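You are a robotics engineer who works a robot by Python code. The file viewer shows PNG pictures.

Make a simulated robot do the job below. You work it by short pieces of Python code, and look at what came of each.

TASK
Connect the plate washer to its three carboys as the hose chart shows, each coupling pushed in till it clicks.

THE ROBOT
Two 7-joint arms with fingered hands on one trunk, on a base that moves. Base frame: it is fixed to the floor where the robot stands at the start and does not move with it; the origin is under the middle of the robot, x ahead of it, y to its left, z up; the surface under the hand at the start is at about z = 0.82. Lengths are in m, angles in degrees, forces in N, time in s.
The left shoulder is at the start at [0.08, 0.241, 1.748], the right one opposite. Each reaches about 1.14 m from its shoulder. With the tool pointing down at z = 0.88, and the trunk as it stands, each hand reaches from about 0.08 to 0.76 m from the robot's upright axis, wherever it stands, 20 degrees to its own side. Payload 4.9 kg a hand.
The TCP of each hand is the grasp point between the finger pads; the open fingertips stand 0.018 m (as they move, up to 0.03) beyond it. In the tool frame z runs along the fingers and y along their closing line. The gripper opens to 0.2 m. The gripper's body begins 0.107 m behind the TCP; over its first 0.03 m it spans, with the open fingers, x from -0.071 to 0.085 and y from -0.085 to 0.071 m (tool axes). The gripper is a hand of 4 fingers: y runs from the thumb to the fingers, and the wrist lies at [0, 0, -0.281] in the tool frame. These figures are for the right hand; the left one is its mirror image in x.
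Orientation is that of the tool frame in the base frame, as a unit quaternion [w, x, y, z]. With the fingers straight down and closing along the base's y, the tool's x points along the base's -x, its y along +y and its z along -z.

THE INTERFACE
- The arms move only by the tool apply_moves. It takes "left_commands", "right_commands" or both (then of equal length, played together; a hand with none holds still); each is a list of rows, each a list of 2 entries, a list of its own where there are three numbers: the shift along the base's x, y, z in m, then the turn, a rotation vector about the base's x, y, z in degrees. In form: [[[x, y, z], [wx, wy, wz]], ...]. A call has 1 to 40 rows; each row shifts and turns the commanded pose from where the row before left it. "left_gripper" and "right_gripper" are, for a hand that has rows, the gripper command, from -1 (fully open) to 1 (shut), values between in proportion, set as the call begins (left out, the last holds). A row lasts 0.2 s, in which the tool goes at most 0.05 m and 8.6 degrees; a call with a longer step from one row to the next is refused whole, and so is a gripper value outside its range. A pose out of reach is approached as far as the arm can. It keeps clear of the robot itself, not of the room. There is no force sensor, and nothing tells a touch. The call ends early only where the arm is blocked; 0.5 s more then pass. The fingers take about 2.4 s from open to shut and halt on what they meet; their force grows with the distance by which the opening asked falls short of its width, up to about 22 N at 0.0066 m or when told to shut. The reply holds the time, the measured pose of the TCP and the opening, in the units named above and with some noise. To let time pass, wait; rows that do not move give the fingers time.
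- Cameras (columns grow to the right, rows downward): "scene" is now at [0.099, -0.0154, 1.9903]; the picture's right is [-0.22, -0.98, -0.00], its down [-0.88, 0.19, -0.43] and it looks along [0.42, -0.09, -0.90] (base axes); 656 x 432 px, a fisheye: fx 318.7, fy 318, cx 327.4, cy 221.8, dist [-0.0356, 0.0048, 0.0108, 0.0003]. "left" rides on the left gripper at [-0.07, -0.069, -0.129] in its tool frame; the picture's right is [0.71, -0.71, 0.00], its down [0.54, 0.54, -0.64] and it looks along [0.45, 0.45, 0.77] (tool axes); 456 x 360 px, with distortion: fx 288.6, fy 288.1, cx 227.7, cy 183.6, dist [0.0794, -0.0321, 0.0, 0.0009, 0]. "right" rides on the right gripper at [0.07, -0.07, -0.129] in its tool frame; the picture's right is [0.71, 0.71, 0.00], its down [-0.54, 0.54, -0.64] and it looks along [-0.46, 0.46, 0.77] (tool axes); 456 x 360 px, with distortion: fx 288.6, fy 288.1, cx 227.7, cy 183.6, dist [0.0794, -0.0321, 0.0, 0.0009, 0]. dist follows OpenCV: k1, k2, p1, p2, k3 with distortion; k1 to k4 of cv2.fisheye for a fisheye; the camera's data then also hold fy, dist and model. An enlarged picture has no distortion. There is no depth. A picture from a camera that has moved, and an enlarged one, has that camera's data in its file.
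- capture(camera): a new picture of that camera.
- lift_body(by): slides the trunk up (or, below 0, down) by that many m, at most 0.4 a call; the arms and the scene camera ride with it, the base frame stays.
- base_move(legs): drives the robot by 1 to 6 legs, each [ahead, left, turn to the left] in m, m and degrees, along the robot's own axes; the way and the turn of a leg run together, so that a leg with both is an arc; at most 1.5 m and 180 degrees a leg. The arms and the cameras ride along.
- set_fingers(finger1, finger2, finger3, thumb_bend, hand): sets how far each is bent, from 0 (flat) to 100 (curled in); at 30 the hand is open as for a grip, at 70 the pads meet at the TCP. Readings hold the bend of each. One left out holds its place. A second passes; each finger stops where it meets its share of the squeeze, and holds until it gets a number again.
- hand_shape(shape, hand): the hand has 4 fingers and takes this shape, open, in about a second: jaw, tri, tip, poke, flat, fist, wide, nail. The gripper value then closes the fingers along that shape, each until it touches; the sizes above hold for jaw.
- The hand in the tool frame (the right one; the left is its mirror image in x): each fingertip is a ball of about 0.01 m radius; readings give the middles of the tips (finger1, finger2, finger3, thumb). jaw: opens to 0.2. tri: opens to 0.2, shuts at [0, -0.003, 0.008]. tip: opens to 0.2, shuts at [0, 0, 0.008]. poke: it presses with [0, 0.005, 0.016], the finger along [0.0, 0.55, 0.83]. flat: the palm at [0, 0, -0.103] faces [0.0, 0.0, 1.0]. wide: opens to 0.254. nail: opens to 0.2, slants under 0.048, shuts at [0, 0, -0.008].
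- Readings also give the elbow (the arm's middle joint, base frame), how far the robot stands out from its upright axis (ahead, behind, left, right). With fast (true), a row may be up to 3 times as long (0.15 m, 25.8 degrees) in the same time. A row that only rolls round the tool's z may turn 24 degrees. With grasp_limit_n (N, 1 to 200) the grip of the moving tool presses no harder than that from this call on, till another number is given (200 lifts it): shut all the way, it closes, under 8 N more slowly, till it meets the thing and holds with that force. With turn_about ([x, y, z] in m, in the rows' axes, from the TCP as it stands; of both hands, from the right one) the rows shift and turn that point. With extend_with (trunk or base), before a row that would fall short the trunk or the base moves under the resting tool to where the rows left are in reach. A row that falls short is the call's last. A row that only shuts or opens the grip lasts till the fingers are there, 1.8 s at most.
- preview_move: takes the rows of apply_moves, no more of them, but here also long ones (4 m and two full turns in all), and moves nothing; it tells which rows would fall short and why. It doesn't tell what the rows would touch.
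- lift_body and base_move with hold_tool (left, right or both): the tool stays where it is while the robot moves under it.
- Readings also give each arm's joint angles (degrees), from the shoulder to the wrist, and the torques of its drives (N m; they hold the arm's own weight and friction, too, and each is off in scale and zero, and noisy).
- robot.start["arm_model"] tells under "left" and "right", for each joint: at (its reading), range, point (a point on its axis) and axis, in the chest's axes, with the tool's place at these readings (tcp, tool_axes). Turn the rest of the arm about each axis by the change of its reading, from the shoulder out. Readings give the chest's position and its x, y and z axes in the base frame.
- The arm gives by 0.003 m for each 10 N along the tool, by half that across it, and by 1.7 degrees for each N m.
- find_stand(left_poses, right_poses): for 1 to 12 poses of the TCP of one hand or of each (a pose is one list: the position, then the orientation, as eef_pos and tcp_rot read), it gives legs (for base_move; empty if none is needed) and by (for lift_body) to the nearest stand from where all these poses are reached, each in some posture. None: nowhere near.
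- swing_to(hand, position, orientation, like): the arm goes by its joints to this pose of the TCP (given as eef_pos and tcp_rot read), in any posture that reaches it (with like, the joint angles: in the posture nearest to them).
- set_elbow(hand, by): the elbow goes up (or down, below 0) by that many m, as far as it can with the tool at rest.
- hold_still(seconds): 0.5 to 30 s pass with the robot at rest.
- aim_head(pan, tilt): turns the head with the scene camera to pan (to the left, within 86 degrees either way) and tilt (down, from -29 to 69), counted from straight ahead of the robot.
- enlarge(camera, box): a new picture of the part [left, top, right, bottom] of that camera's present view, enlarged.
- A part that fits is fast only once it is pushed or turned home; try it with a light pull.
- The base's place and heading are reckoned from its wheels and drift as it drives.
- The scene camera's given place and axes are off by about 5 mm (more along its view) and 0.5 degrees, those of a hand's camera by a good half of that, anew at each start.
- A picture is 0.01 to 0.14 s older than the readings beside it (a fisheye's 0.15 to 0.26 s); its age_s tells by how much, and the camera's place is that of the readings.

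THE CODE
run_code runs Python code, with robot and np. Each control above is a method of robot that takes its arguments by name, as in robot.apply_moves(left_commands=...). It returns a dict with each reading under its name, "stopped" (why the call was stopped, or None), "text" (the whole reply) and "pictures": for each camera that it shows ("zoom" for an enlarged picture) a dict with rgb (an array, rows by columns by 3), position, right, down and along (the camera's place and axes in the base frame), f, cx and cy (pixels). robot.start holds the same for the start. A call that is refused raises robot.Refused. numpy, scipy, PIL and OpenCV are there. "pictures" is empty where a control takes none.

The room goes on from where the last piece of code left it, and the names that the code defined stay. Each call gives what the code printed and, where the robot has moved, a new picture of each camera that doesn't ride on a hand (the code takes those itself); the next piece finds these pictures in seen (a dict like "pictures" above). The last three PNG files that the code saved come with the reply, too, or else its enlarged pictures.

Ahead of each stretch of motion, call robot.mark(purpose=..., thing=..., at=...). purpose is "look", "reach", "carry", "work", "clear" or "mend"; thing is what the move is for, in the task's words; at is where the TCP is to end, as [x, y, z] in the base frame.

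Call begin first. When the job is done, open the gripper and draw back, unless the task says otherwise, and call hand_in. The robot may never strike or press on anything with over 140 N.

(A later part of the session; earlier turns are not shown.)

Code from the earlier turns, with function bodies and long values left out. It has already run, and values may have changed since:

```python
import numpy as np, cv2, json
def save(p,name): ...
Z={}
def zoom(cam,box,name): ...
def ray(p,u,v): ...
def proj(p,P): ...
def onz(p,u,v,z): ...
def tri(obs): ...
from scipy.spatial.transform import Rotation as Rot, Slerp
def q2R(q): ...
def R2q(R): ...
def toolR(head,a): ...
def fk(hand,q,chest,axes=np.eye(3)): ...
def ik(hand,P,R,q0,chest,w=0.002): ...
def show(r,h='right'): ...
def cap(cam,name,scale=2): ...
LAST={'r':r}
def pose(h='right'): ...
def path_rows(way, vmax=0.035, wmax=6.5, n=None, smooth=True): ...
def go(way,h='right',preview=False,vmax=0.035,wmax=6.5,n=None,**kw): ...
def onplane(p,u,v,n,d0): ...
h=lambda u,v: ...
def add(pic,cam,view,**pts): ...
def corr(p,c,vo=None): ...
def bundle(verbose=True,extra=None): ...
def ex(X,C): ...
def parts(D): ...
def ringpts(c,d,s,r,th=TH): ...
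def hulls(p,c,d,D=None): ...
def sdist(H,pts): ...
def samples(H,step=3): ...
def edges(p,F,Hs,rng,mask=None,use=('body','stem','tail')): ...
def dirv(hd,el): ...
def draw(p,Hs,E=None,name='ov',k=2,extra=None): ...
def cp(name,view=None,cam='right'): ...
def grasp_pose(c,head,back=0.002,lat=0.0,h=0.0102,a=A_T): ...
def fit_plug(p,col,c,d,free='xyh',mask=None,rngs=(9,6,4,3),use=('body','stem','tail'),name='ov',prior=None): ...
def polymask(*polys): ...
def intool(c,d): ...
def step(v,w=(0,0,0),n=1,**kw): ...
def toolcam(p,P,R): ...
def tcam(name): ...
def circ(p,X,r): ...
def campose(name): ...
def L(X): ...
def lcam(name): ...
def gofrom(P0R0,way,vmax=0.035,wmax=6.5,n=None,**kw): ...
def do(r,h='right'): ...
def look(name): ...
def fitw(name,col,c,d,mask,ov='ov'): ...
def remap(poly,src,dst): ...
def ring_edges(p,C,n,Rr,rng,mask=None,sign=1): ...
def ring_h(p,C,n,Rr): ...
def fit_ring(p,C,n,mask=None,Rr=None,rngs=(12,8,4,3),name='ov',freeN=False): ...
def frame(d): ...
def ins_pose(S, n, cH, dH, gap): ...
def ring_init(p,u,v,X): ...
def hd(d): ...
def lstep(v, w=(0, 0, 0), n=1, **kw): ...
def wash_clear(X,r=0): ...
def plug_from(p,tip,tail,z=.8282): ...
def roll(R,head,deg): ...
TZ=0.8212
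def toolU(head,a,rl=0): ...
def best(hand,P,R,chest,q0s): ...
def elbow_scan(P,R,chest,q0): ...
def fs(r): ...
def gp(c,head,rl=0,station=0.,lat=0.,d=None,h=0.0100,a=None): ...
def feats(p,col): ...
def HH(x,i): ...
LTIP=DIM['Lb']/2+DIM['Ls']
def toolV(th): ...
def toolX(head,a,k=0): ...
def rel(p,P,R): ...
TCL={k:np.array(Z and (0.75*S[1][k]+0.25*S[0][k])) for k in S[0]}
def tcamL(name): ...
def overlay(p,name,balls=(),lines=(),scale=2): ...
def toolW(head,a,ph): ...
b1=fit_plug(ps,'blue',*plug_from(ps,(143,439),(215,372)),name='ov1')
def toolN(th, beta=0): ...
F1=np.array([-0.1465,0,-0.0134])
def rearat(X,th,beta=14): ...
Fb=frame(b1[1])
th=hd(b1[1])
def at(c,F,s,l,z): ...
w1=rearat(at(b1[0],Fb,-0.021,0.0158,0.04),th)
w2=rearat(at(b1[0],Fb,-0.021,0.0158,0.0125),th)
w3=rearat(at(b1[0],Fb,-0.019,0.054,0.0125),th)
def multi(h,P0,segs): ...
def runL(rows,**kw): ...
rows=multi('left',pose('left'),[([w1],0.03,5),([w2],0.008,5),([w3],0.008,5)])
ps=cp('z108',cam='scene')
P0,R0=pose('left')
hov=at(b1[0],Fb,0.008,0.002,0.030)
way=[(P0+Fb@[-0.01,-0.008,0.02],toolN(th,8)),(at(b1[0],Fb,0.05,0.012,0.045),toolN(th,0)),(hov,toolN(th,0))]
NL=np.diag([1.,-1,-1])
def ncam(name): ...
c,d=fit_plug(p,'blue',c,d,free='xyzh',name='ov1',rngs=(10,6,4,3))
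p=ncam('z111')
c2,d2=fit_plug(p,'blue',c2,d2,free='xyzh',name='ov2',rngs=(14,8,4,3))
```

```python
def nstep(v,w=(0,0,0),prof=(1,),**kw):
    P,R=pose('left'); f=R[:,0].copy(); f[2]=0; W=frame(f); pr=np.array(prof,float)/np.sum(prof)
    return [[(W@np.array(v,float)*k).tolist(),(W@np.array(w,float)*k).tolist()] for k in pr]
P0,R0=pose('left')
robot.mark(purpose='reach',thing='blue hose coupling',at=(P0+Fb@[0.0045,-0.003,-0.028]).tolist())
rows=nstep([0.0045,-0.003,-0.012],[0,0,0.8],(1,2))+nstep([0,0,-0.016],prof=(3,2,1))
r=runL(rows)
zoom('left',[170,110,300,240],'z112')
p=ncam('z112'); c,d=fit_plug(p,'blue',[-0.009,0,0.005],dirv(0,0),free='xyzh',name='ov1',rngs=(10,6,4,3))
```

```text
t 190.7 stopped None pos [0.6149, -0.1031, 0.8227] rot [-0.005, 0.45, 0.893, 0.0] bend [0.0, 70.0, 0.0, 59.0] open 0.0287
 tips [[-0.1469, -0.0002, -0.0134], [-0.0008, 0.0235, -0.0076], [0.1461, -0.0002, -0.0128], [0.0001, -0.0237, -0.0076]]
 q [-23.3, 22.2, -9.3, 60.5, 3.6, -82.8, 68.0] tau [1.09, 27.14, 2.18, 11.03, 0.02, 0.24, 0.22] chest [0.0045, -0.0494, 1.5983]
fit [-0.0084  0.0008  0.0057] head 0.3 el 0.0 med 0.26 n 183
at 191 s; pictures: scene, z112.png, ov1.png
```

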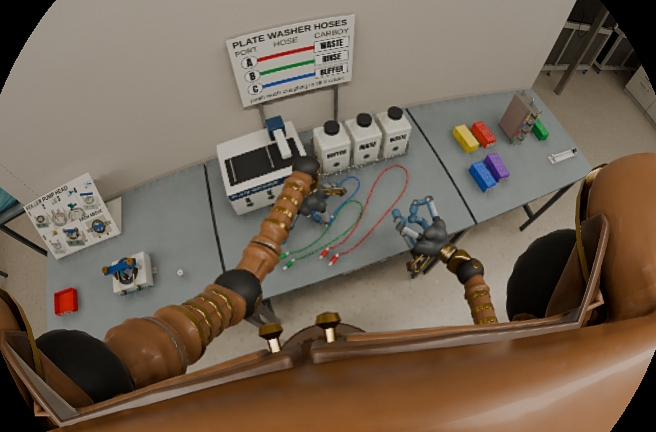

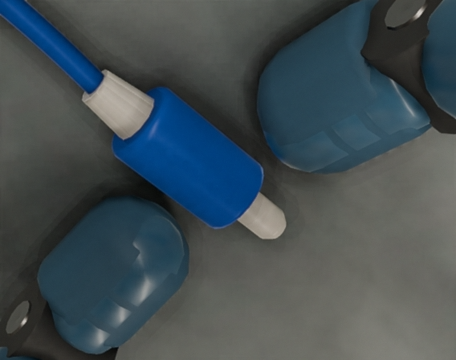

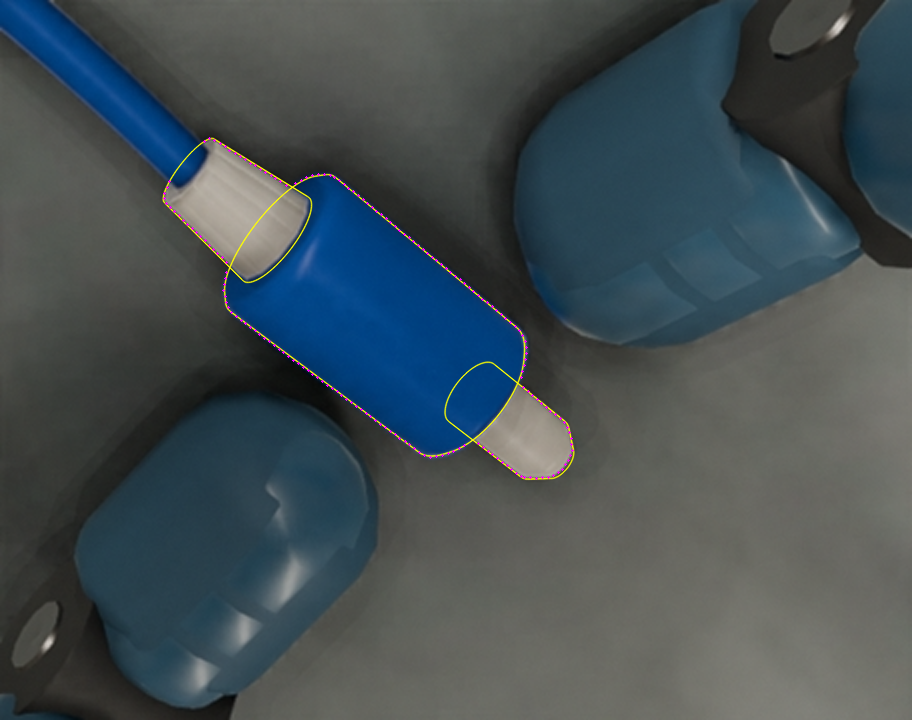

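```python
robot.mark(purpose='reach',thing='blue hose coupling',at=[0.615,-0.104,0.823])
r=runL([[[0,0,-0.001],[0,0,0]]])
r=runL([[[0,0,0],[0,0,0]]],left_gripper=1,grasp_limit_n=5)
zoom('left',[170,110,300,240],'z113')
p=ncam('z113'); c,d=fit_plug(p,'blue',c,d,free='xyzhe',name='ov1',rngs=(10,6,4,3))
```

```text
t 191.1 stopped None pos [0.6125, -0.104, 0.8217] rot [-0.004, 0.45, 0.893, 0.0] bend [0.0, 70.0, 0.0, 59.0] open 0.0288
 tips [[-0.1469, -0.0002, -0.0134], [-0.0008, 0.0235, -0.0076], [0.1461, -0.0002, -0.0128], [0.0001, -0.0237, -0.0076]]
 q [-23.3, 22.2, -9.3, 60.5, 3.5, -82.7, 68.1] tau [0.91, 26.8, 2.25, 11.34, 0.02, 0.22, 0.25] chest [0.0045, -0.0494, 1.5983]
t 192.6 stopped None pos [0.6142, -0.1037, 0.8233] rot [-0.002, 0.45, 0.893, -0.002] bend [4.0, 73.0, 12.0, 62.0] open 0.0138
 tips [[-0.1389, 0.0004, -0.0076], [0.0, 0.0157, -0.0093], [0.1358, 0.0005, -0.0049], [0.0007, -0.016, -0.0076]]
 q [-23.2, 22.0, -9.3, 60.8, 3.6, -82.7, 67.9] tau [0.94, 26.35, 2.37, 10.03, -0.1, 0.15, 0.2] chest [0.0041, -0.0494, 1.5983]
fit [-0.0088  0.0013  0.0076] head 0.4 el 0.3 med 0.25 n 162
at 193 s; pictures: scene, z113.png, ov1.png
```

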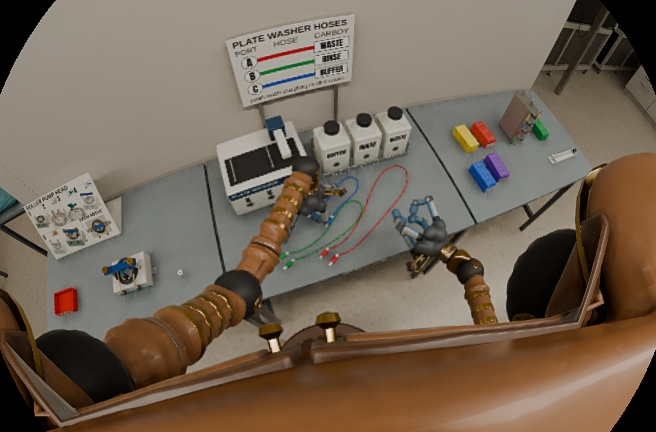

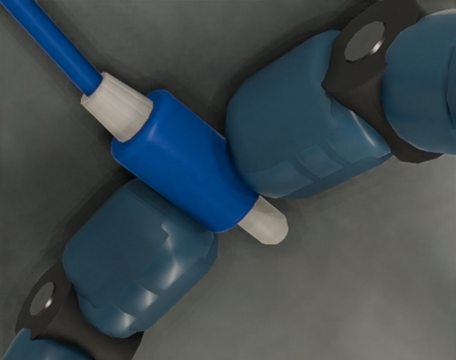

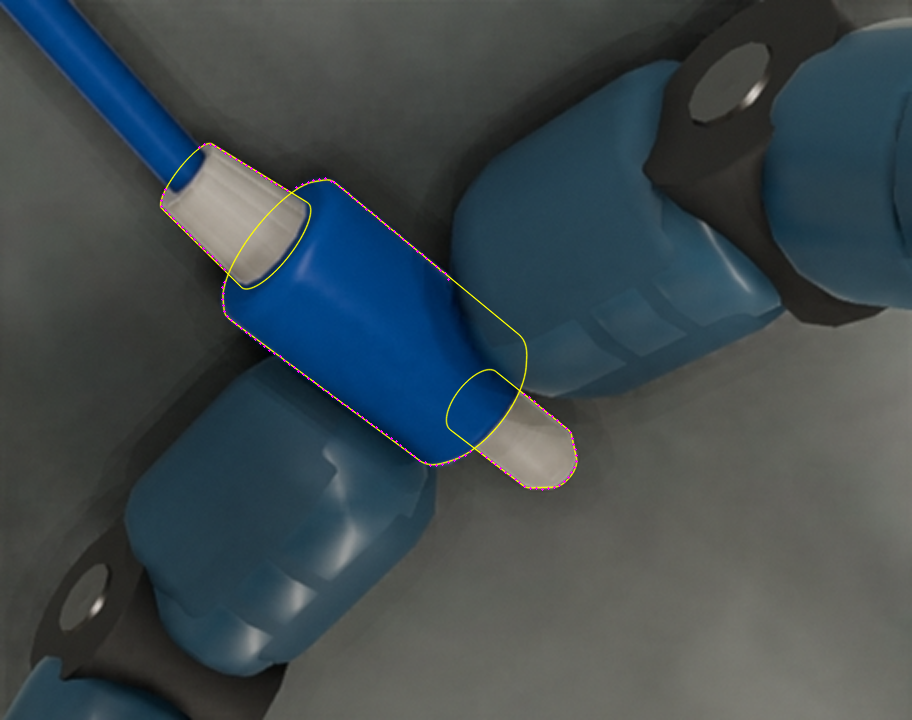

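```python
robot.mark(purpose='carry',thing='blue hose coupling',at=[0.614,-0.104,0.855])
r=runL([[[0,0,0.006],[0,0,0]],[[0,0,0.008],[0,0,0]],[[0,0,0.008],[0,0,0]],[[0,0,0.006],[0,0,0]]])
zoom('left',[170,110,300,240],'z114')
p=ncam('z114'); c,d=fit_plug(p,'blue',c,d,free='xyzhe',name='ov1',rngs=(14,8,4,3))
cap('left','l104')
```

```text
t 194.1 stopped None pos [0.6147, -0.1029, 0.8497] rot [-0.004, 0.449, 0.893, 0.0] bend [22.0, 73.0, 22.0, 62.0] open 0.0138
 tips [[-0.1212, -0.0001, 0.0036], [0.0, 0.0157, -0.0093], [0.122, -0.0006, 0.0035], [0.0007, -0.016, -0.0076]]
 q [-23.0, 21.4, -9.2, 65.5, 3.4, -87.0, 68.0] tau [0.75, 28.3, 2.41, 11.41, 0.1, 0.22, 0.2] chest [0.0046, -0.0494, 1.5982]
fit [-0.0088  0.001   0.0071] head 1.1 el 1.2 med 0.25 n 164
at 194 s; pictures: scene, z114.png, ov1.png, l104.png
```

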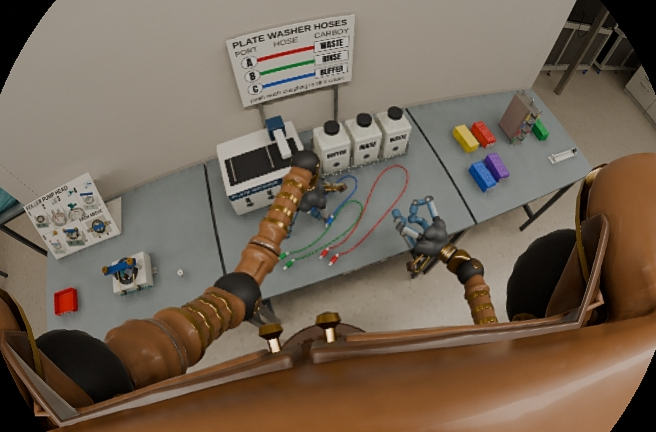

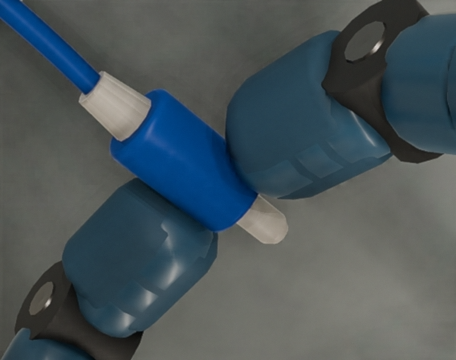

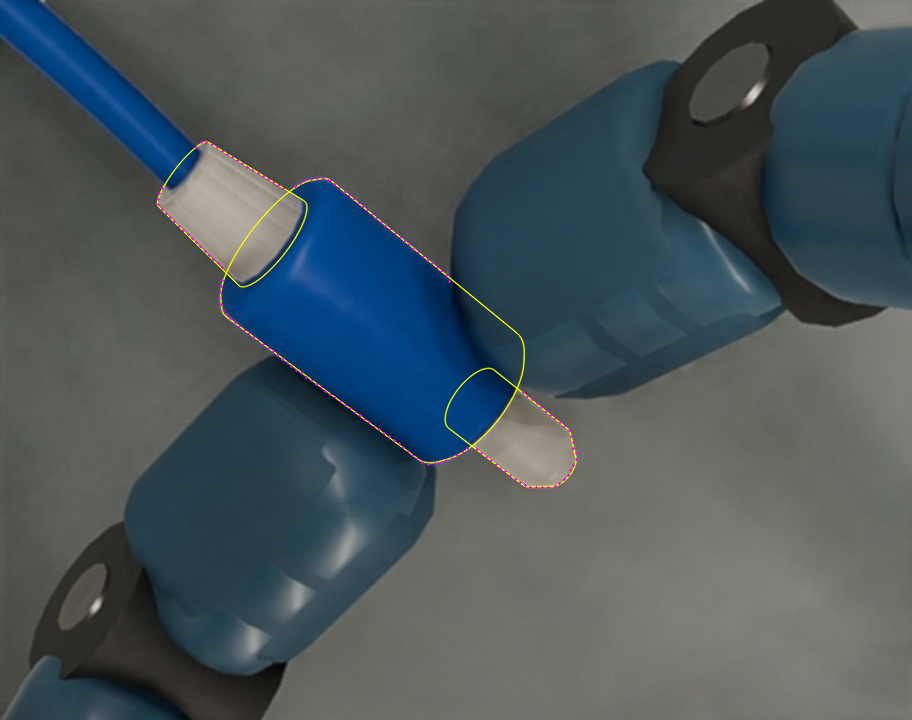

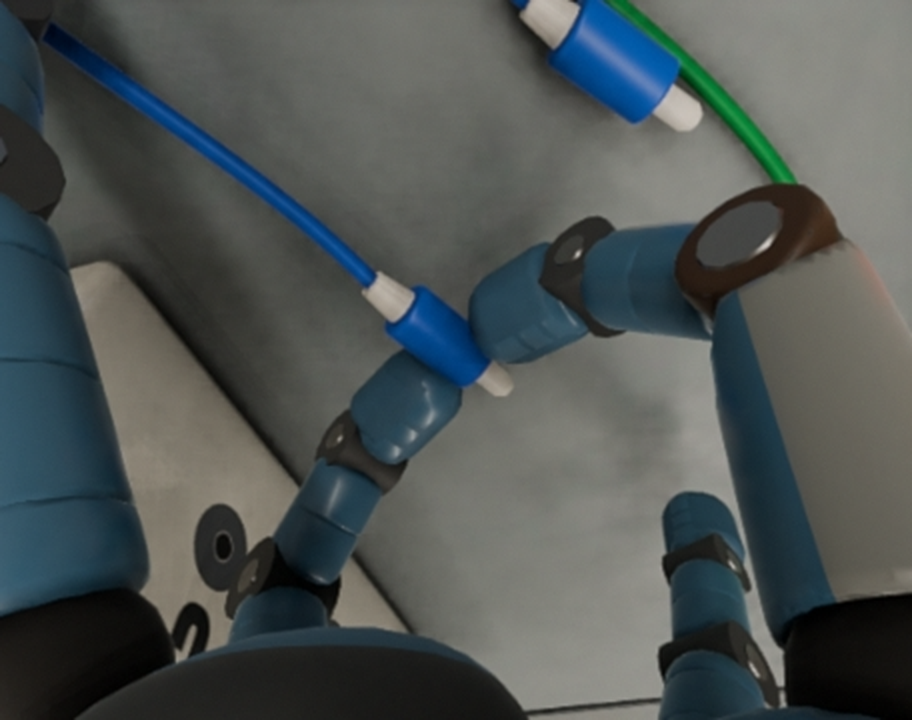

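```python
robot.mark(purpose='reach',thing='blue hose coupling',at=[0.47,-0.2,0.92])
r=robot.hand_shape(shape='jaw',hand='right'); LAST['r']=r; show(r,'left'); show(r,'right')
zoom('left',[170,110,300,240],'z115')
p=ncam('z115'); c,d=fit_plug(p,'blue',c,d,free='xyzhe',name=None,rngs=(14,8,4,3))
def both(wayL,wayR,n,smooth=True):
    return dict(left_commands=path_rows([pose('left')]+wayL,n=n),right_commands=path_rows([pose('right')]+wayR,n=n))
HO=np.array([0.545,-0.125,0.905]); thH=50
def rgrip(X,head,a=6,back=0,up=0):
    # right TCP pose whose tips surround the point X
    R=toolX(head,a,3); return np.array(X)-R@[0,0,0.008+back]+[0,0,up],R
Xg=HO+dirv(np.radians(thH),0)*-0.019+[0,0,0.007]
wayL=[(np.array([0.585,-0.11,0.885]),toolN(112)),(HO,toolN(thH))]
wayR=[rgrip(Xg,thH,back=0.14,up=0.03),rgrip(Xg,thH,back=0.04),rgrip(Xg,thH)]
print(robot.preview_move(**both(wayL,wayR,20))['text'])
```

```text
t 195.0 stopped None pos [0.6147, -0.103, 0.8498] rot [-0.004, 0.45, 0.893, 0.0] bend [22.0, 73.0, 22.0, 62.0] open 0.0138
 tips [[-0.1212, -0.0001, 0.0036], [0.0, 0.0157, -0.0093], [0.122, -0.0006, 0.0035], [0.0007, -0.016, -0.0076]]
 q [-23.0, 21.4, -9.2, 65.5, 3.4, -87.0, 68.0] tau [0.32, 26.93, 1.79, 11.44, -0.02, 0.2, 0.2] chest [0.0045, -0.0494, 1.5983]
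t 195.0 stopped None pos [0.4716, -0.353, 1.0] rot [0.085, 0.599, 0.458, 0.651] bend [31.0, 31.0, 31.0, 32.0] open 0.1903
 tips [[0.1071, 0.0, 0.0089], [-0.001, 0.1067, 0.0083], [-0.107, -0.0001, 0.0087], [-0.0001, -0.1046, 0.0094]]
 q [-22.3, -36.8, 32.5, 100.8, -59.2, 42.5, 113.5] tau [0.33, -6.73, 3.45, 12.79, 1.41, 0.86, 0.13] chest [0.0045, -0.0494, 1.5983]
fit [-0.0088  0.001   0.0071] head 1.1 el 1.2 med 0.25 n 164
every row is in reach
left fingertips at the last pose, as now bent (base frame): [[0.466, -0.219, 0.902], [0.557, -0.136, 0.915], [0.623, -0.032, 0.902], [0.533, -0.116, 0.914]]
right fingertips at the last pose, as now bent (base frame): [[0.479, -0.084, 0.989], [0.597, -0.184, 0.989], [0.587, -0.196, 0.835], [0.468, -0.097, 0.834]]
at 195 s; pictures: scene, z115.png
```

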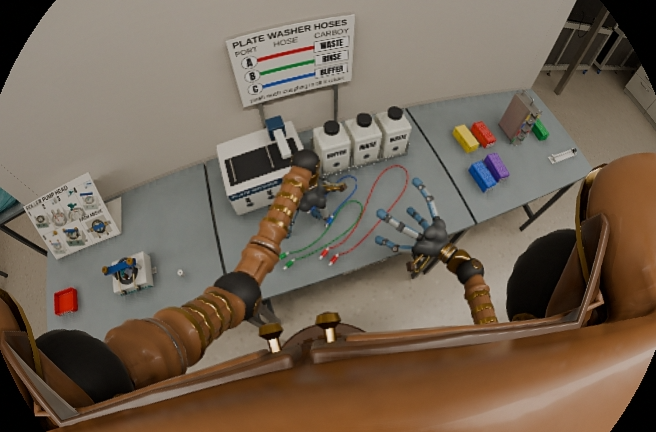

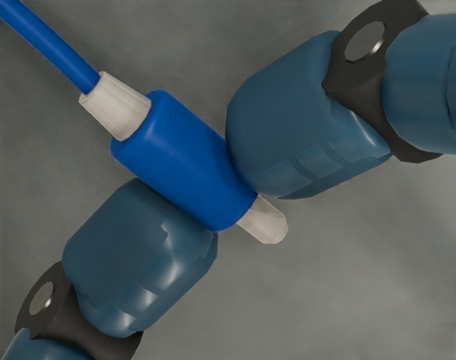

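```python
def runB(kw0,**kw):
    r=robot.apply_moves(**kw0,**kw); LAST['r']=r; show(r,'left'); show(r,'right'); return r
wayL=[(np.array([0.585,-0.11,0.88]),toolN(112)),(HO,toolN(thH))]
wayR=[rgrip(Xg,thH,back=0.165,up=0.04)]
print(wayR[0][0])
robot.mark(purpose='carry',thing='blue hose coupling',at=HO.tolist())
r=runB(both(wayL,wayR,19),right_gripper=0.3)
zoom('left',[170,110,300,240],'z116')
p=ncam('z116'); c,d=fit_plug(p,'blue',c,d,free='xyzhe',name=None,rngs=(14,8,4,3))
cap('left','l105'); cap('right','r105'); zoom('scene',[285,165,395,275],'z117')
```

```text
[ 0.4222 -0.2714  0.9701]
t 199.5 stopped None pos [0.5446, -0.1265, 0.906] rot [0.0, 0.906, 0.424, -0.004] bend [22.0, 74.0, 22.0, 62.0] open 0.013
 tips [[-0.1212, -0.0001, 0.0036], [-0.0005, 0.0137, -0.0089], [0.122, -0.0006, 0.0035], [0.0003, -0.0148, -0.0088]]
 q [-17.7, 14.6, -21.0, 83.6, 5.7, -97.4, -1.0] tau [0.86, 22.87, 2.96, 11.18, 0.11, 0.21, 0.26] chest [0.004, -0.0493, 1.5984]
t 199.5 stopped None pos [0.4226, -0.2716, 0.9685] rot [-0.031, 0.504, 0.547, 0.668] bend [56.0, 56.0, 56.0, 56.0] open 0.0704
 tips [[0.0436, 0.0005, 0.0079], [0.0003, 0.0455, 0.008], [-0.0446, 0.0001, 0.0073], [0.0002, -0.0452, 0.0086]]
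 q [-30.9, -35.8, 33.4, 93.6, -59.4, 57.6, 108.3] tau [-0.46, -7.49, 3.72, 12.02, 1.52, 0.87, 0.23] chest [0.004, -0.0493, 1.5984]
fit [-0.003 -0.004 -0.003] head 14.6 el 22.7 med 0.62 n 37
at 203 s; pictures: scene, l105.png, r105.png, z117.png
```

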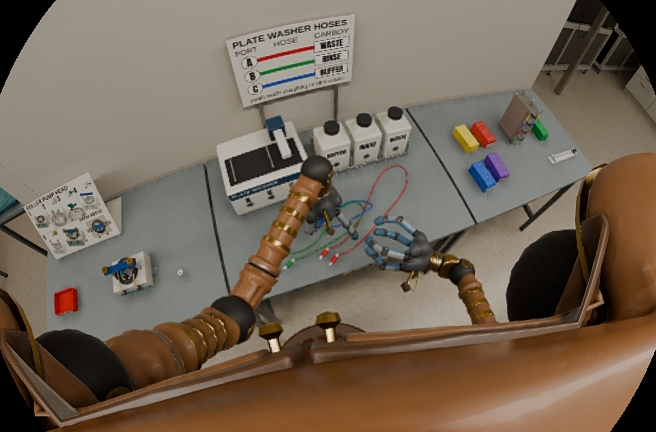

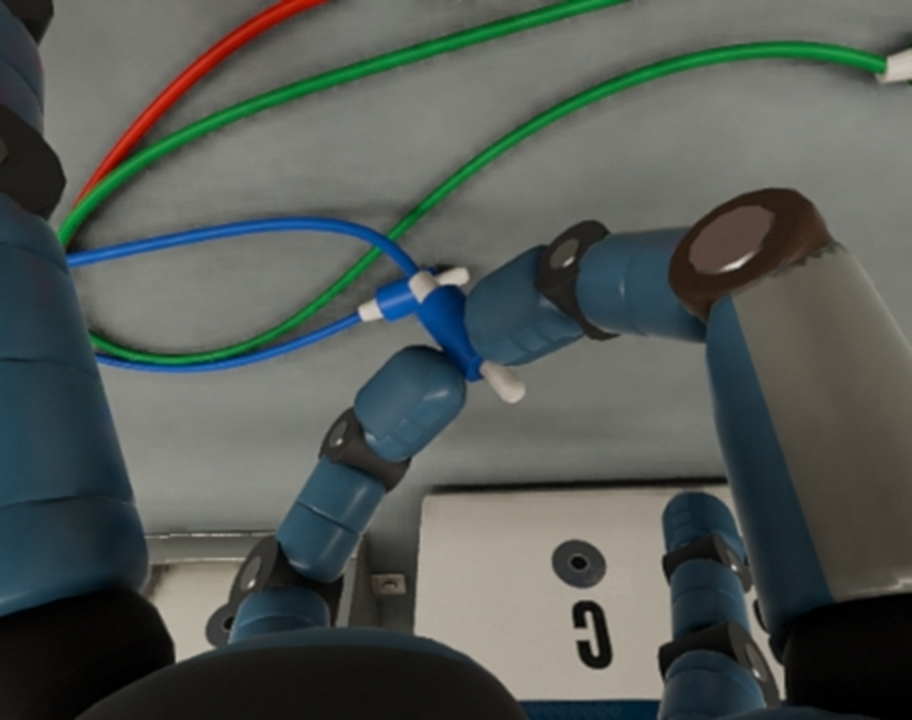

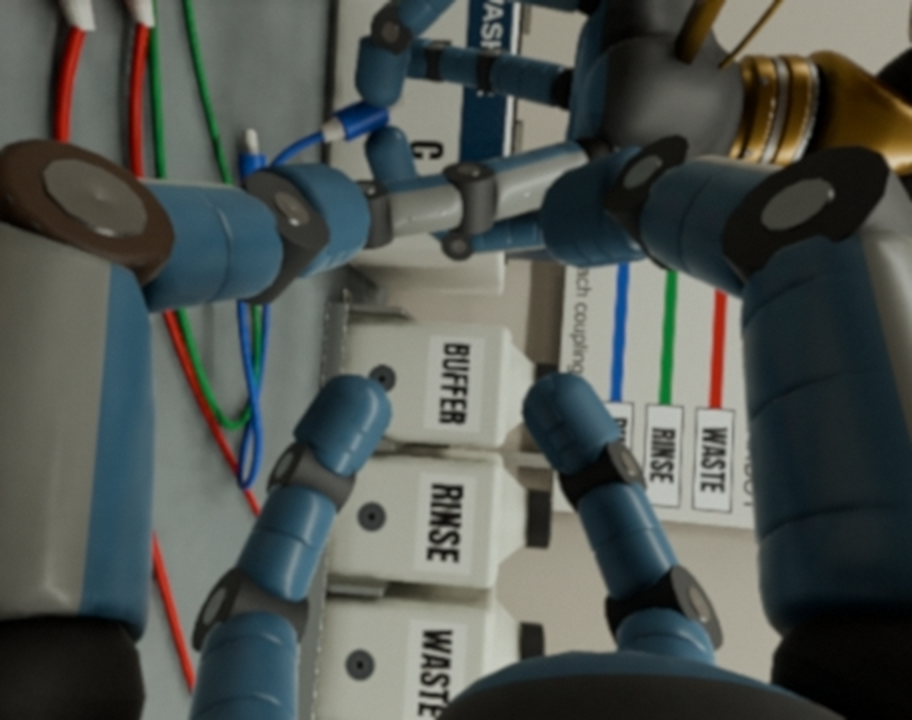

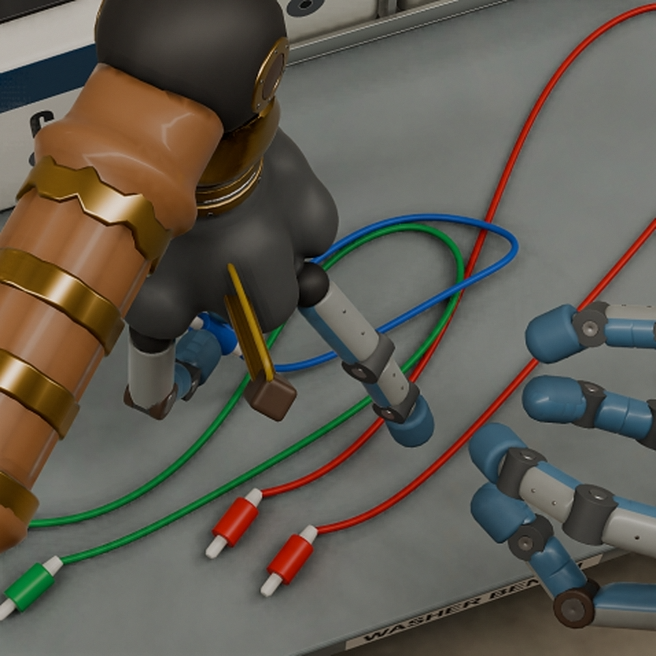

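```python
zoom('left',[170,110,300,240],'z118'); zoom('right',[140,30,230,100],'z119')
print(Z['z118'].keys())
p=ncam('z118')
best=None
c,d=fit_plug(p,'blue',[-0.008,0,-0.004],dirv(0,np.radians(35)),free='xyzhe',name='ov1',rngs=(20,14,8,4,3))
```

```text
dict_keys(['position', 'right', 'down', 'along', 'f', 'cx', 'cy', 'age_s', 'rgb'])
fit [-0.0093  0.0017 -0.0007] head 0.9 el 16.7 med 0.37 n 33
at 206 s; pictures: z118.png, z119.png, ov1.png
```

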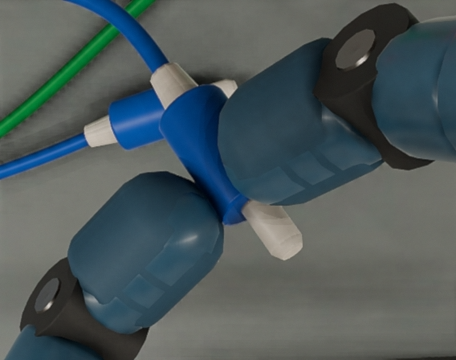

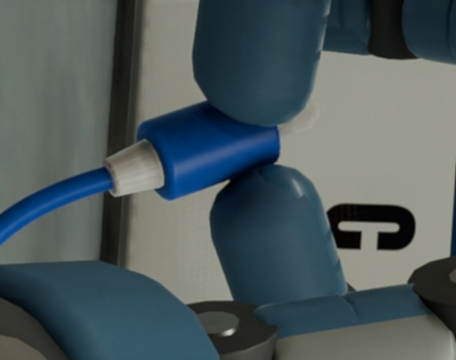

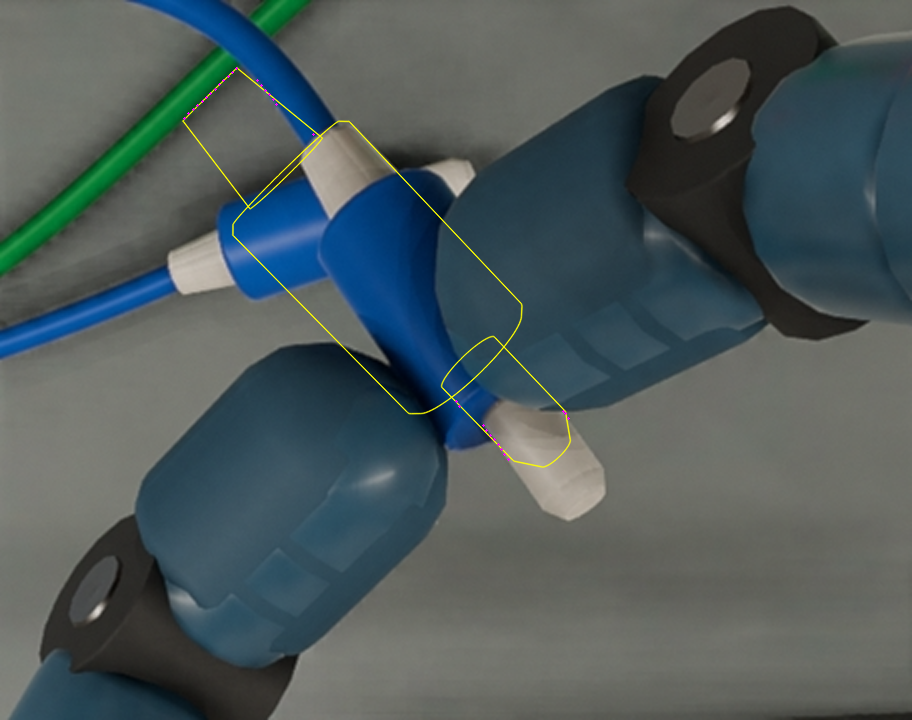

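```python
zoom('left',[170,110,300,240],'z120'); zoom('right',[140,30,230,100],'z121')
def toN(name,cam='right'):
    # a picture's camera in the left hand's level frame
    P,R=poseL_cam; q=dict(cp(name,cam=cam)); M=NL@R.T
    q['position']=M@(q['position']-P)
    for k in('right','down','along'): q[k]=M@q[k]
    return q
def camposeL(name):
    p=Z[name]; B=np.stack([p['right'],p['down'],p['along']],1); Bn=np.stack([TCL[k] for k in['right','down','along']],1)
    u,_,v=np.linalg.svd(B@Bn.T); R=u@v; return np.array(p['position'])-R@TCL['position'],R
poseL_cam=camposeL('z118')
pl,pr=ncam('z118'),toN('z119')
tip=tri([(pl,289,247),(pr,314,113)]); tail=tri([(pl,165,71),(pr,107,178)]); print(tip,tail,np.linalg.norm(tip[0]-tail[0]))
d=(tip[0]-tail[0])/np.linalg.norm(tip[0]-tail[0]); c=tip[0]-d*LTIP
print(c,hd(d),np.degrees(np.arcsin(d[2])))
c,d=fit_plug(ncam('z120'),'blue',c,d,free='xyzhe',name='ov1',rngs=(10,6,4,3))
T=np.array([0,0,0.0089]); v=T-c; print('station',v@d,'offset',v-d*(v@d))
```

```text
(array([0.0188, 0.0002, 0.011 ]), [0.0019, 0.0019]) (array([-0.0123, -0.0053, -0.0276]), [0.0015, 0.0015]) 0.04983390069763204
[ 0.0026 -0.0027 -0.0091] 9.908883302405838 50.77573468806431
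fit [ 0.0013  0.0002 -0.0062] head 12.4 el 48.2 med 0.24 n 109
station 0.01033390859653418 offset [-0.0081 -0.0016  0.0073]
at 208 s; pictures: z120.png, z121.png, ov1.png
```

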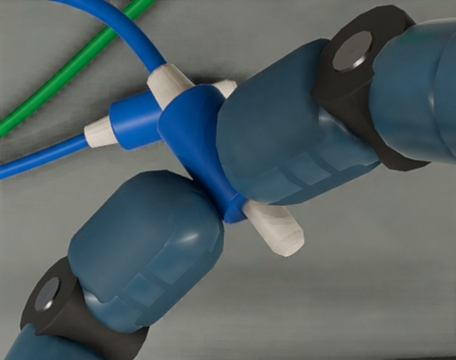

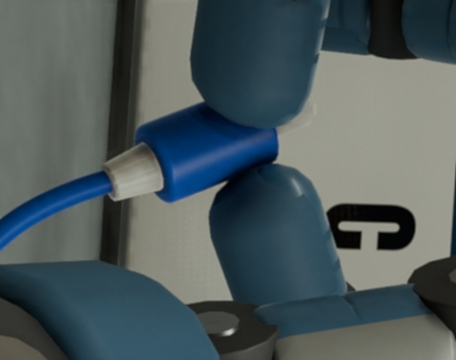

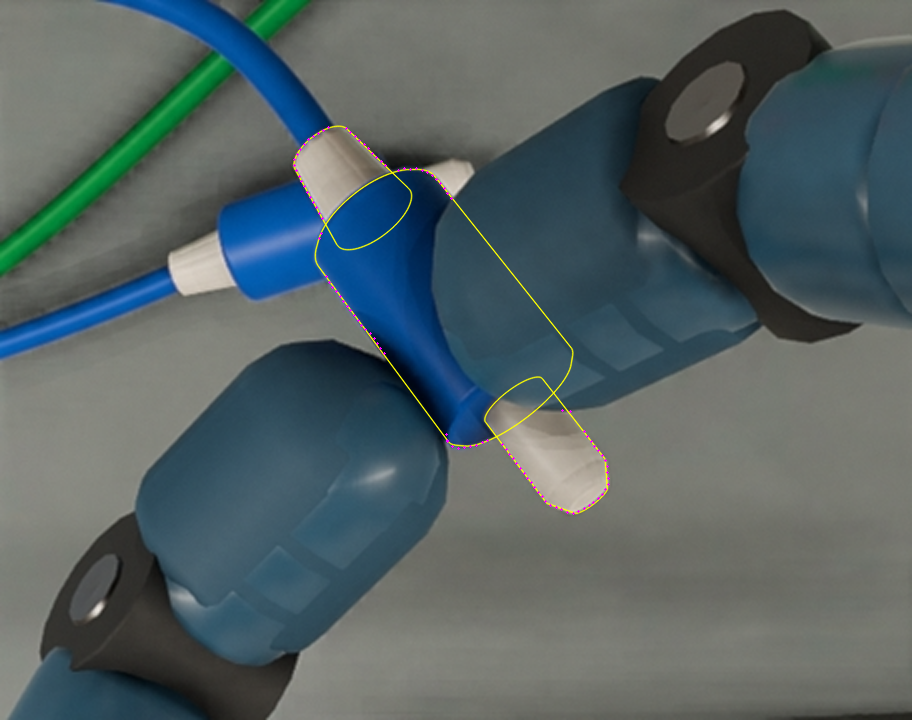

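```python
tgt=np.array([0.585,-0.04,TZ+0.016])
way=[(np.array([0.572,-0.085,0.875]),toolN(72)),(np.array([0.583,-0.052,0.848]),toolN(85)),(tgt,toolN(88))]
print(go(way,'left',preview=True))
robot.mark(purpose='mend',thing='blue hose coupling',at=tgt.tolist())
r=go(way,'left',vmax=0.015,wmax=4)
zoom('left',[170,110,300,240],'z122')
r=runL([[[0,0,0],[0,0,0]]],left_gripper=0.70)
cap('left','l106'); zoom('left',[170,110,300,240],'z123')
```

```text
every row is in reach
left fingertips at the last pose, as now bent (base frame): [[0.58, -0.162, 0.832], [0.599, -0.04, 0.845], [0.589, 0.082, 0.834], [0.572, -0.039, 0.844]]
t 210.8 stopped None pos [0.5862, -0.0398, 0.8368] rot [0.0, 0.721, 0.693, 0.002] bend [22.0, 74.0, 22.0, 63.0] open 0.0093
 tips [[-0.1212, -0.0001, 0.0036], [-0.0007, 0.0138, -0.0086], [0.122, -0.0006, 0.0035], [-0.0004, -0.0145, -0.0078]]
 q [-14.5, 13.3, -13.3, 75.2, 2.9, -88.0, 25.1] tau [0.24, 22.02, 1.59, 11.28, -0.08, 0.09, 0.19] chest [0.0044, -0.049, 1.5984]
t 212.3 stopped None pos [0.586, -0.04, 0.8369] rot [0.0, 0.722, 0.692, 0.001] bend [0.0, 70.0, 0.0, 59.0] open 0.0301
 tips [[-0.1443, 0.0, -0.0113], [-0.0004, 0.0252, -0.0074], [0.1454, 0.0002, -0.0126], [0.0005, -0.0242, -0.0076]]
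 q [-14.5, 13.3, -13.3, 75.2, 2.9, -88.0, 25.1] tau [0.79, 22.53, 2.35, 11.23, 0.05, 0.25, 0.22] chest [0.0042, -0.049, 1.5984]
at 212 s; pictures: scene, z122.png, l106.png, z123.png
```

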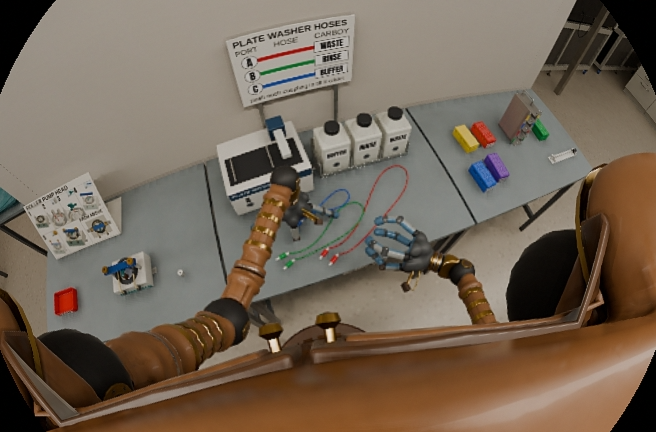

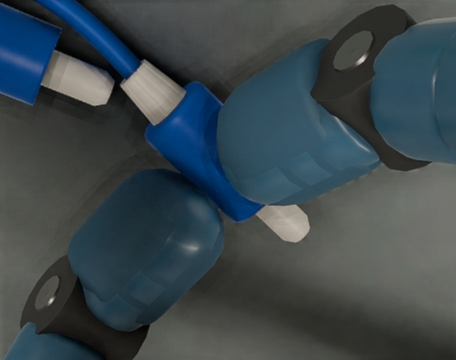

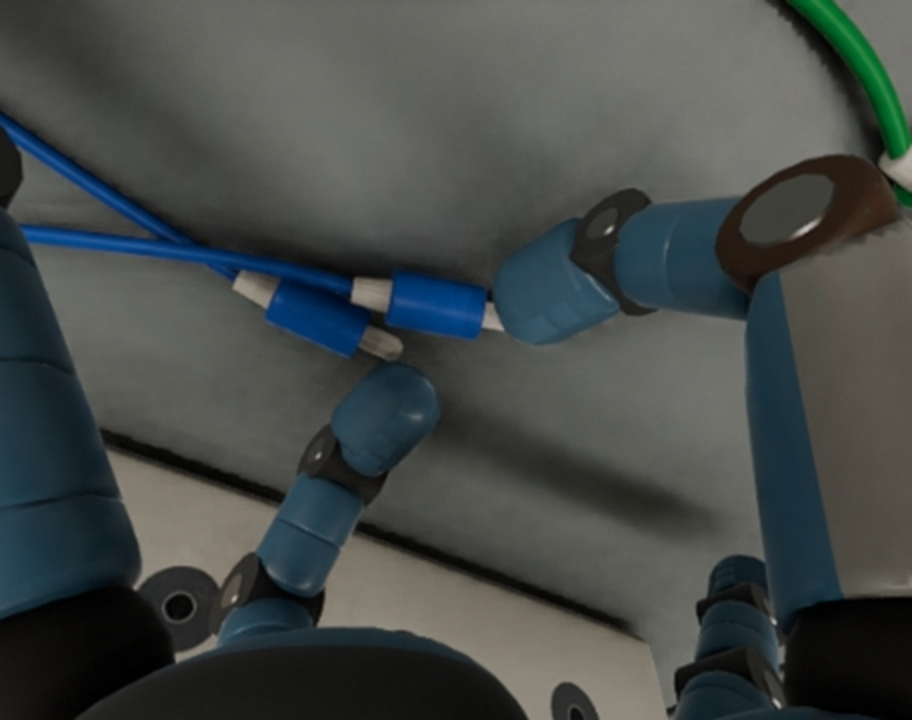

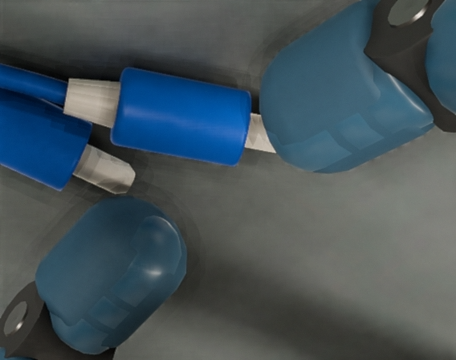

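```python
p=ncam('z123'); c,d=fit_plug(p,'blue',*plug_from(p,(296,138),(66,95),-0.008),free='xyzh',name='ov1',rngs=(10,6,4,3))
p=ncam('l106'); c2,d2=plug_from(p,h(401,348),h(238,281),-0.008); print('b2',c2,hd(d2),'rel',(c2-c)@frame(d))
p=ncam('z122'); cc,dd=fit_plug(p,'blue',*plug_from(p,(304,234),(133,73),-0.005),free='xyzhe',name='ov2',rngs=(10,6,4,3))
zoom('scene',[270,160,380,270],'z124')
```

```text
fit [-0.01   -0.0002 -0.0079] head 32.4 el 0.0 med 0.25 n 163
b2 [-0.0316 -0.0263 -0.008 ] 16.87878866060698 rel [-0.0322 -0.0104 -0.0001]
fit [-0.0014  0.0014 -0.0026] head 1.0 el 11.3 med 0.36 n 127
at 212 s; pictures: ov1.png, ov2.png, z124.png
```

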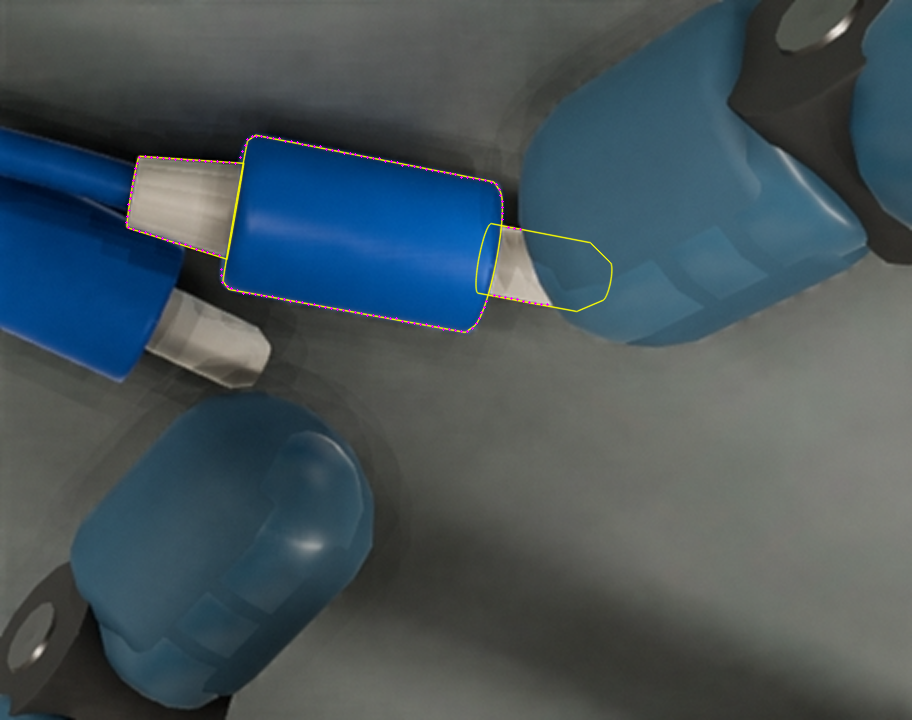

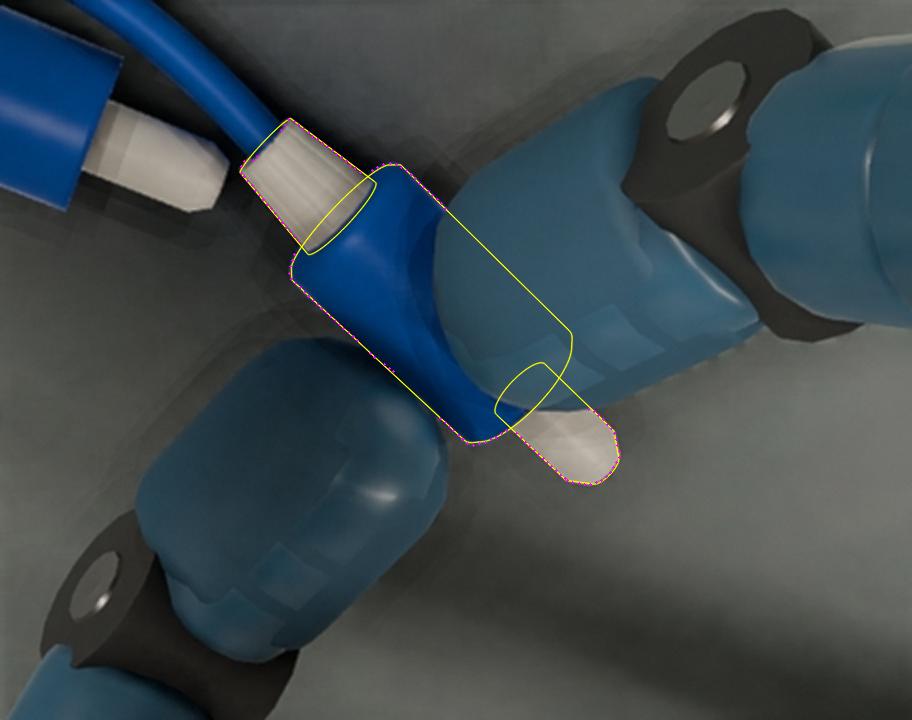

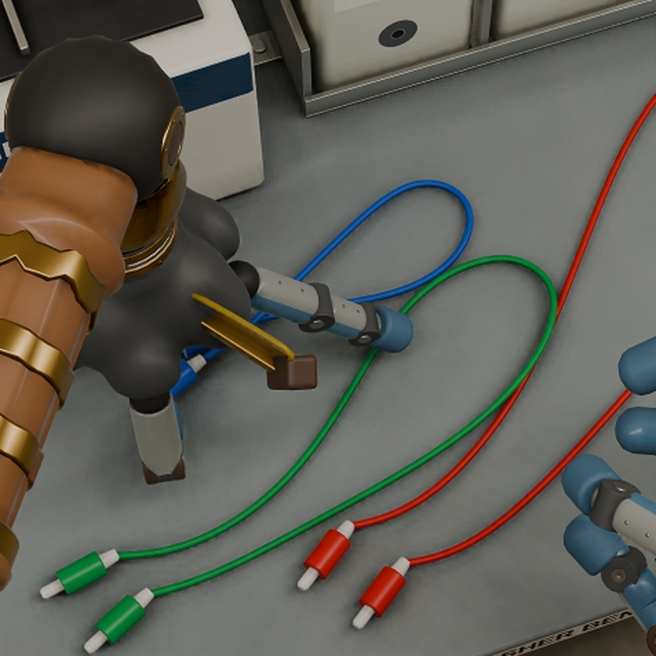

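```python
def HOposes(XY,th,h_=0.062,sep=0.018,a=6):
    # left TCP pose for a plug axis h_ over the bench, and the centre of the right tips
    PL=np.array([XY[0],XY[1],TZ+h_-0.007]); Xg=PL-dirv(np.radians(th),0)*sep+[0,0,0.007]; return PL,Xg
ch=np.array(LAST['r']['chest position']); qR=np.array(LAST['r']['right_joint angles'])
for th_ in(95,105,115):
    PL,Xg=HOposes((0.535,-0.055),th_)
    for b,u in((0.165,0.04),(0,0)):
        q,e=ik('right',*rgrip(Xg,th_,back=b,up=u),qR,ch); print(th_,b,np.round(q),round(e,2),np.round(fk('right',q,ch)[2][3],2))
    print(go([rgrip(Xg,th_,back=0.165,up=0.04),rgrip(Xg,th_,back=0.1,up=0.04)],preview=True)[:300])
```

```text
95 0.165 [-105.  -29.   90.   59.  -65.   88.  108.] 3.81 [ 0.18 -0.49  1.21]
95 0 [   1.   18.   14.   37. -110.  100.   98.] 0.0 [ 0.25 -0.3   1.19]
every row is in reach
right fingertips at the last pose, as now bent (base frame): [[0.513, -0.172, 0.965], [0.576, -0.166, 0.966], [0.576, -0.173, 0.904], [0.514, -0.179, 0.903]]
105 0.165 [-105.  -30.   90.   64.  -69.   89.  111.] 8.94 [ 0.18 -0.5   1.21]
105 0 [   7.   33.   -5.   11. -106.   99.   86.] 0.62 [ 0.35 -0.32  1.25]
right hand would fall short: row 10 (row 10: the arm is stretched; short by 0.005 m and 2.0 degrees; another posture of the arm reaches the last pose; with extend_with the robot looks for a place from which the rows are in reach)
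right fingertips at the last pose, as now bent (base frame): [[0.534, 
115 0.165 [-105.  -31.   90.   68.  -72.   90.  113.] 14.13 [ 0.18 -0.5   1.21]
115 0 [   6.   35.   -8.   11. -109.  102.   86.] 2.88 [ 0.37 -0.31  1.26]
right hand would fall short: row 10, 11 (row 10: the arm is stretched; short by 0.016 m and 5.0 degrees; the last pose is in reach with the trunk moved by -0.15 m; with extend_with the robot looks for a place from which the rows are in reach)
right fingertips at the last pose, as now bent (base fram
at 212 s; pictures: scene
```

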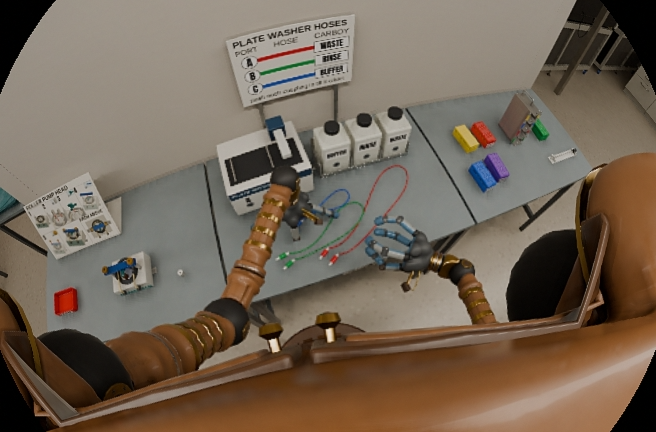

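```python
def pickpose(c,d,station=0.009,zc=0.0068):
    # left pose for the nail grip, from the plug (c,d) measured in the left hand's level frame
    P,R=pose('left'); W=R@NL; dd=W@d; th_=hd(dd); X=P+W@(c+d*station); X[2]-=zc
    Rn=Rot.from_rotvec([0,0,np.radians(hd(d))]).as_matrix()@R
    return X,Rn
PL,Xg=HOposes((0.549,-0.082),92); thH=92
Pp,Rp=pickpose(c,d); print(Pp,hd(Rp[:,0]))
P0,R0=pose('left')
wayL=[(Pp+[0,0,0.012],Rp),(Pp,Rp)]
wayR=[rgrip(Xg,thH,back=0.16,up=0.045)]
rowsL=path_rows([pose('left'),wayL[0]],n=9)+path_rows(wayL,n=4)
rowsR=path_rows([pose('right')]+wayR,n=13)
print(robot.preview_move(left_commands=rowsL,right_commands=rowsR)['text'])
robot.mark(purpose='reach',thing='blue hose coupling',at=Pp.tolist())
r=runB(dict(left_commands=rowsL,right_commands=rowsR))
zoom('left',[170,110,300,240],'z125')
c,d=fit_plug(ncam('z125'),'blue',[-0.009,0,0.0068],dirv(0,0),free='xyzh',name='ov1',rngs=(10,6,4,3))
```

```text
[ 0.5813 -0.0422  0.8222] 119.9991001047078
every row is in reach
left fingertips at the last pose, as now bent (base frame): [[0.653, -0.166, 0.833], [0.602, -0.029, 0.83], [0.507, 0.083, 0.835], [0.559, -0.054, 0.83]]
right fingertips at the last pose, as now bent (base frame): [[0.524, -0.258, 0.976], [0.587, -0.255, 0.977], [0.586, -0.262, 0.915], [0.524, -0.264, 0.914]]
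t 217.7 stopped None pos [0.5797, -0.0425, 0.8215] rot [-0.001, 0.498, 0.867, 0.001] bend [0.0, 70.0, 0.0, 59.0] open 0.0301
 tips [[-0.1443, 0.0, -0.0113], [-0.0004, 0.0252, -0.0074], [0.146, 0.0005, -0.0138], [0.0001, -0.0254, -0.0077]]
 q [-17.8, 12.7, -9.7, 74.0, 1.9, -86.4, 57.5] tau [0.87, 21.64, 2.11, 10.64, 0.01, 0.16, 0.21] chest [0.0057, -0.0495, 1.5979]
t 217.7 stopped None pos [0.5548, -0.2675, 0.9451] rot [-0.267, 0.269, 0.69, 0.616] bend [56.0, 56.0, 56.0, 56.0] open 0.0704
 tips [[0.0436, 0.0005, 0.0079], [0.0003, 0.0455, 0.008], [-0.0446, 0.0001, 0.0073], [0.0002, -0.0452, 0.0086]]
 q [24.9, 20.2, 6.0, 44.1, -112.7, 115.3, 102.5] tau [-0.56, 23.61, -0.57, 9.81, 1.54, 1.06, 0.18] chest [0.0057, -0.0495, 1.5979]
fit [-0.0104  0.0002  0.0065] head -0.3 el 0.0 med 0.47 n 171
at 218 s; pictures: scene, z125.png, ov1.png
```

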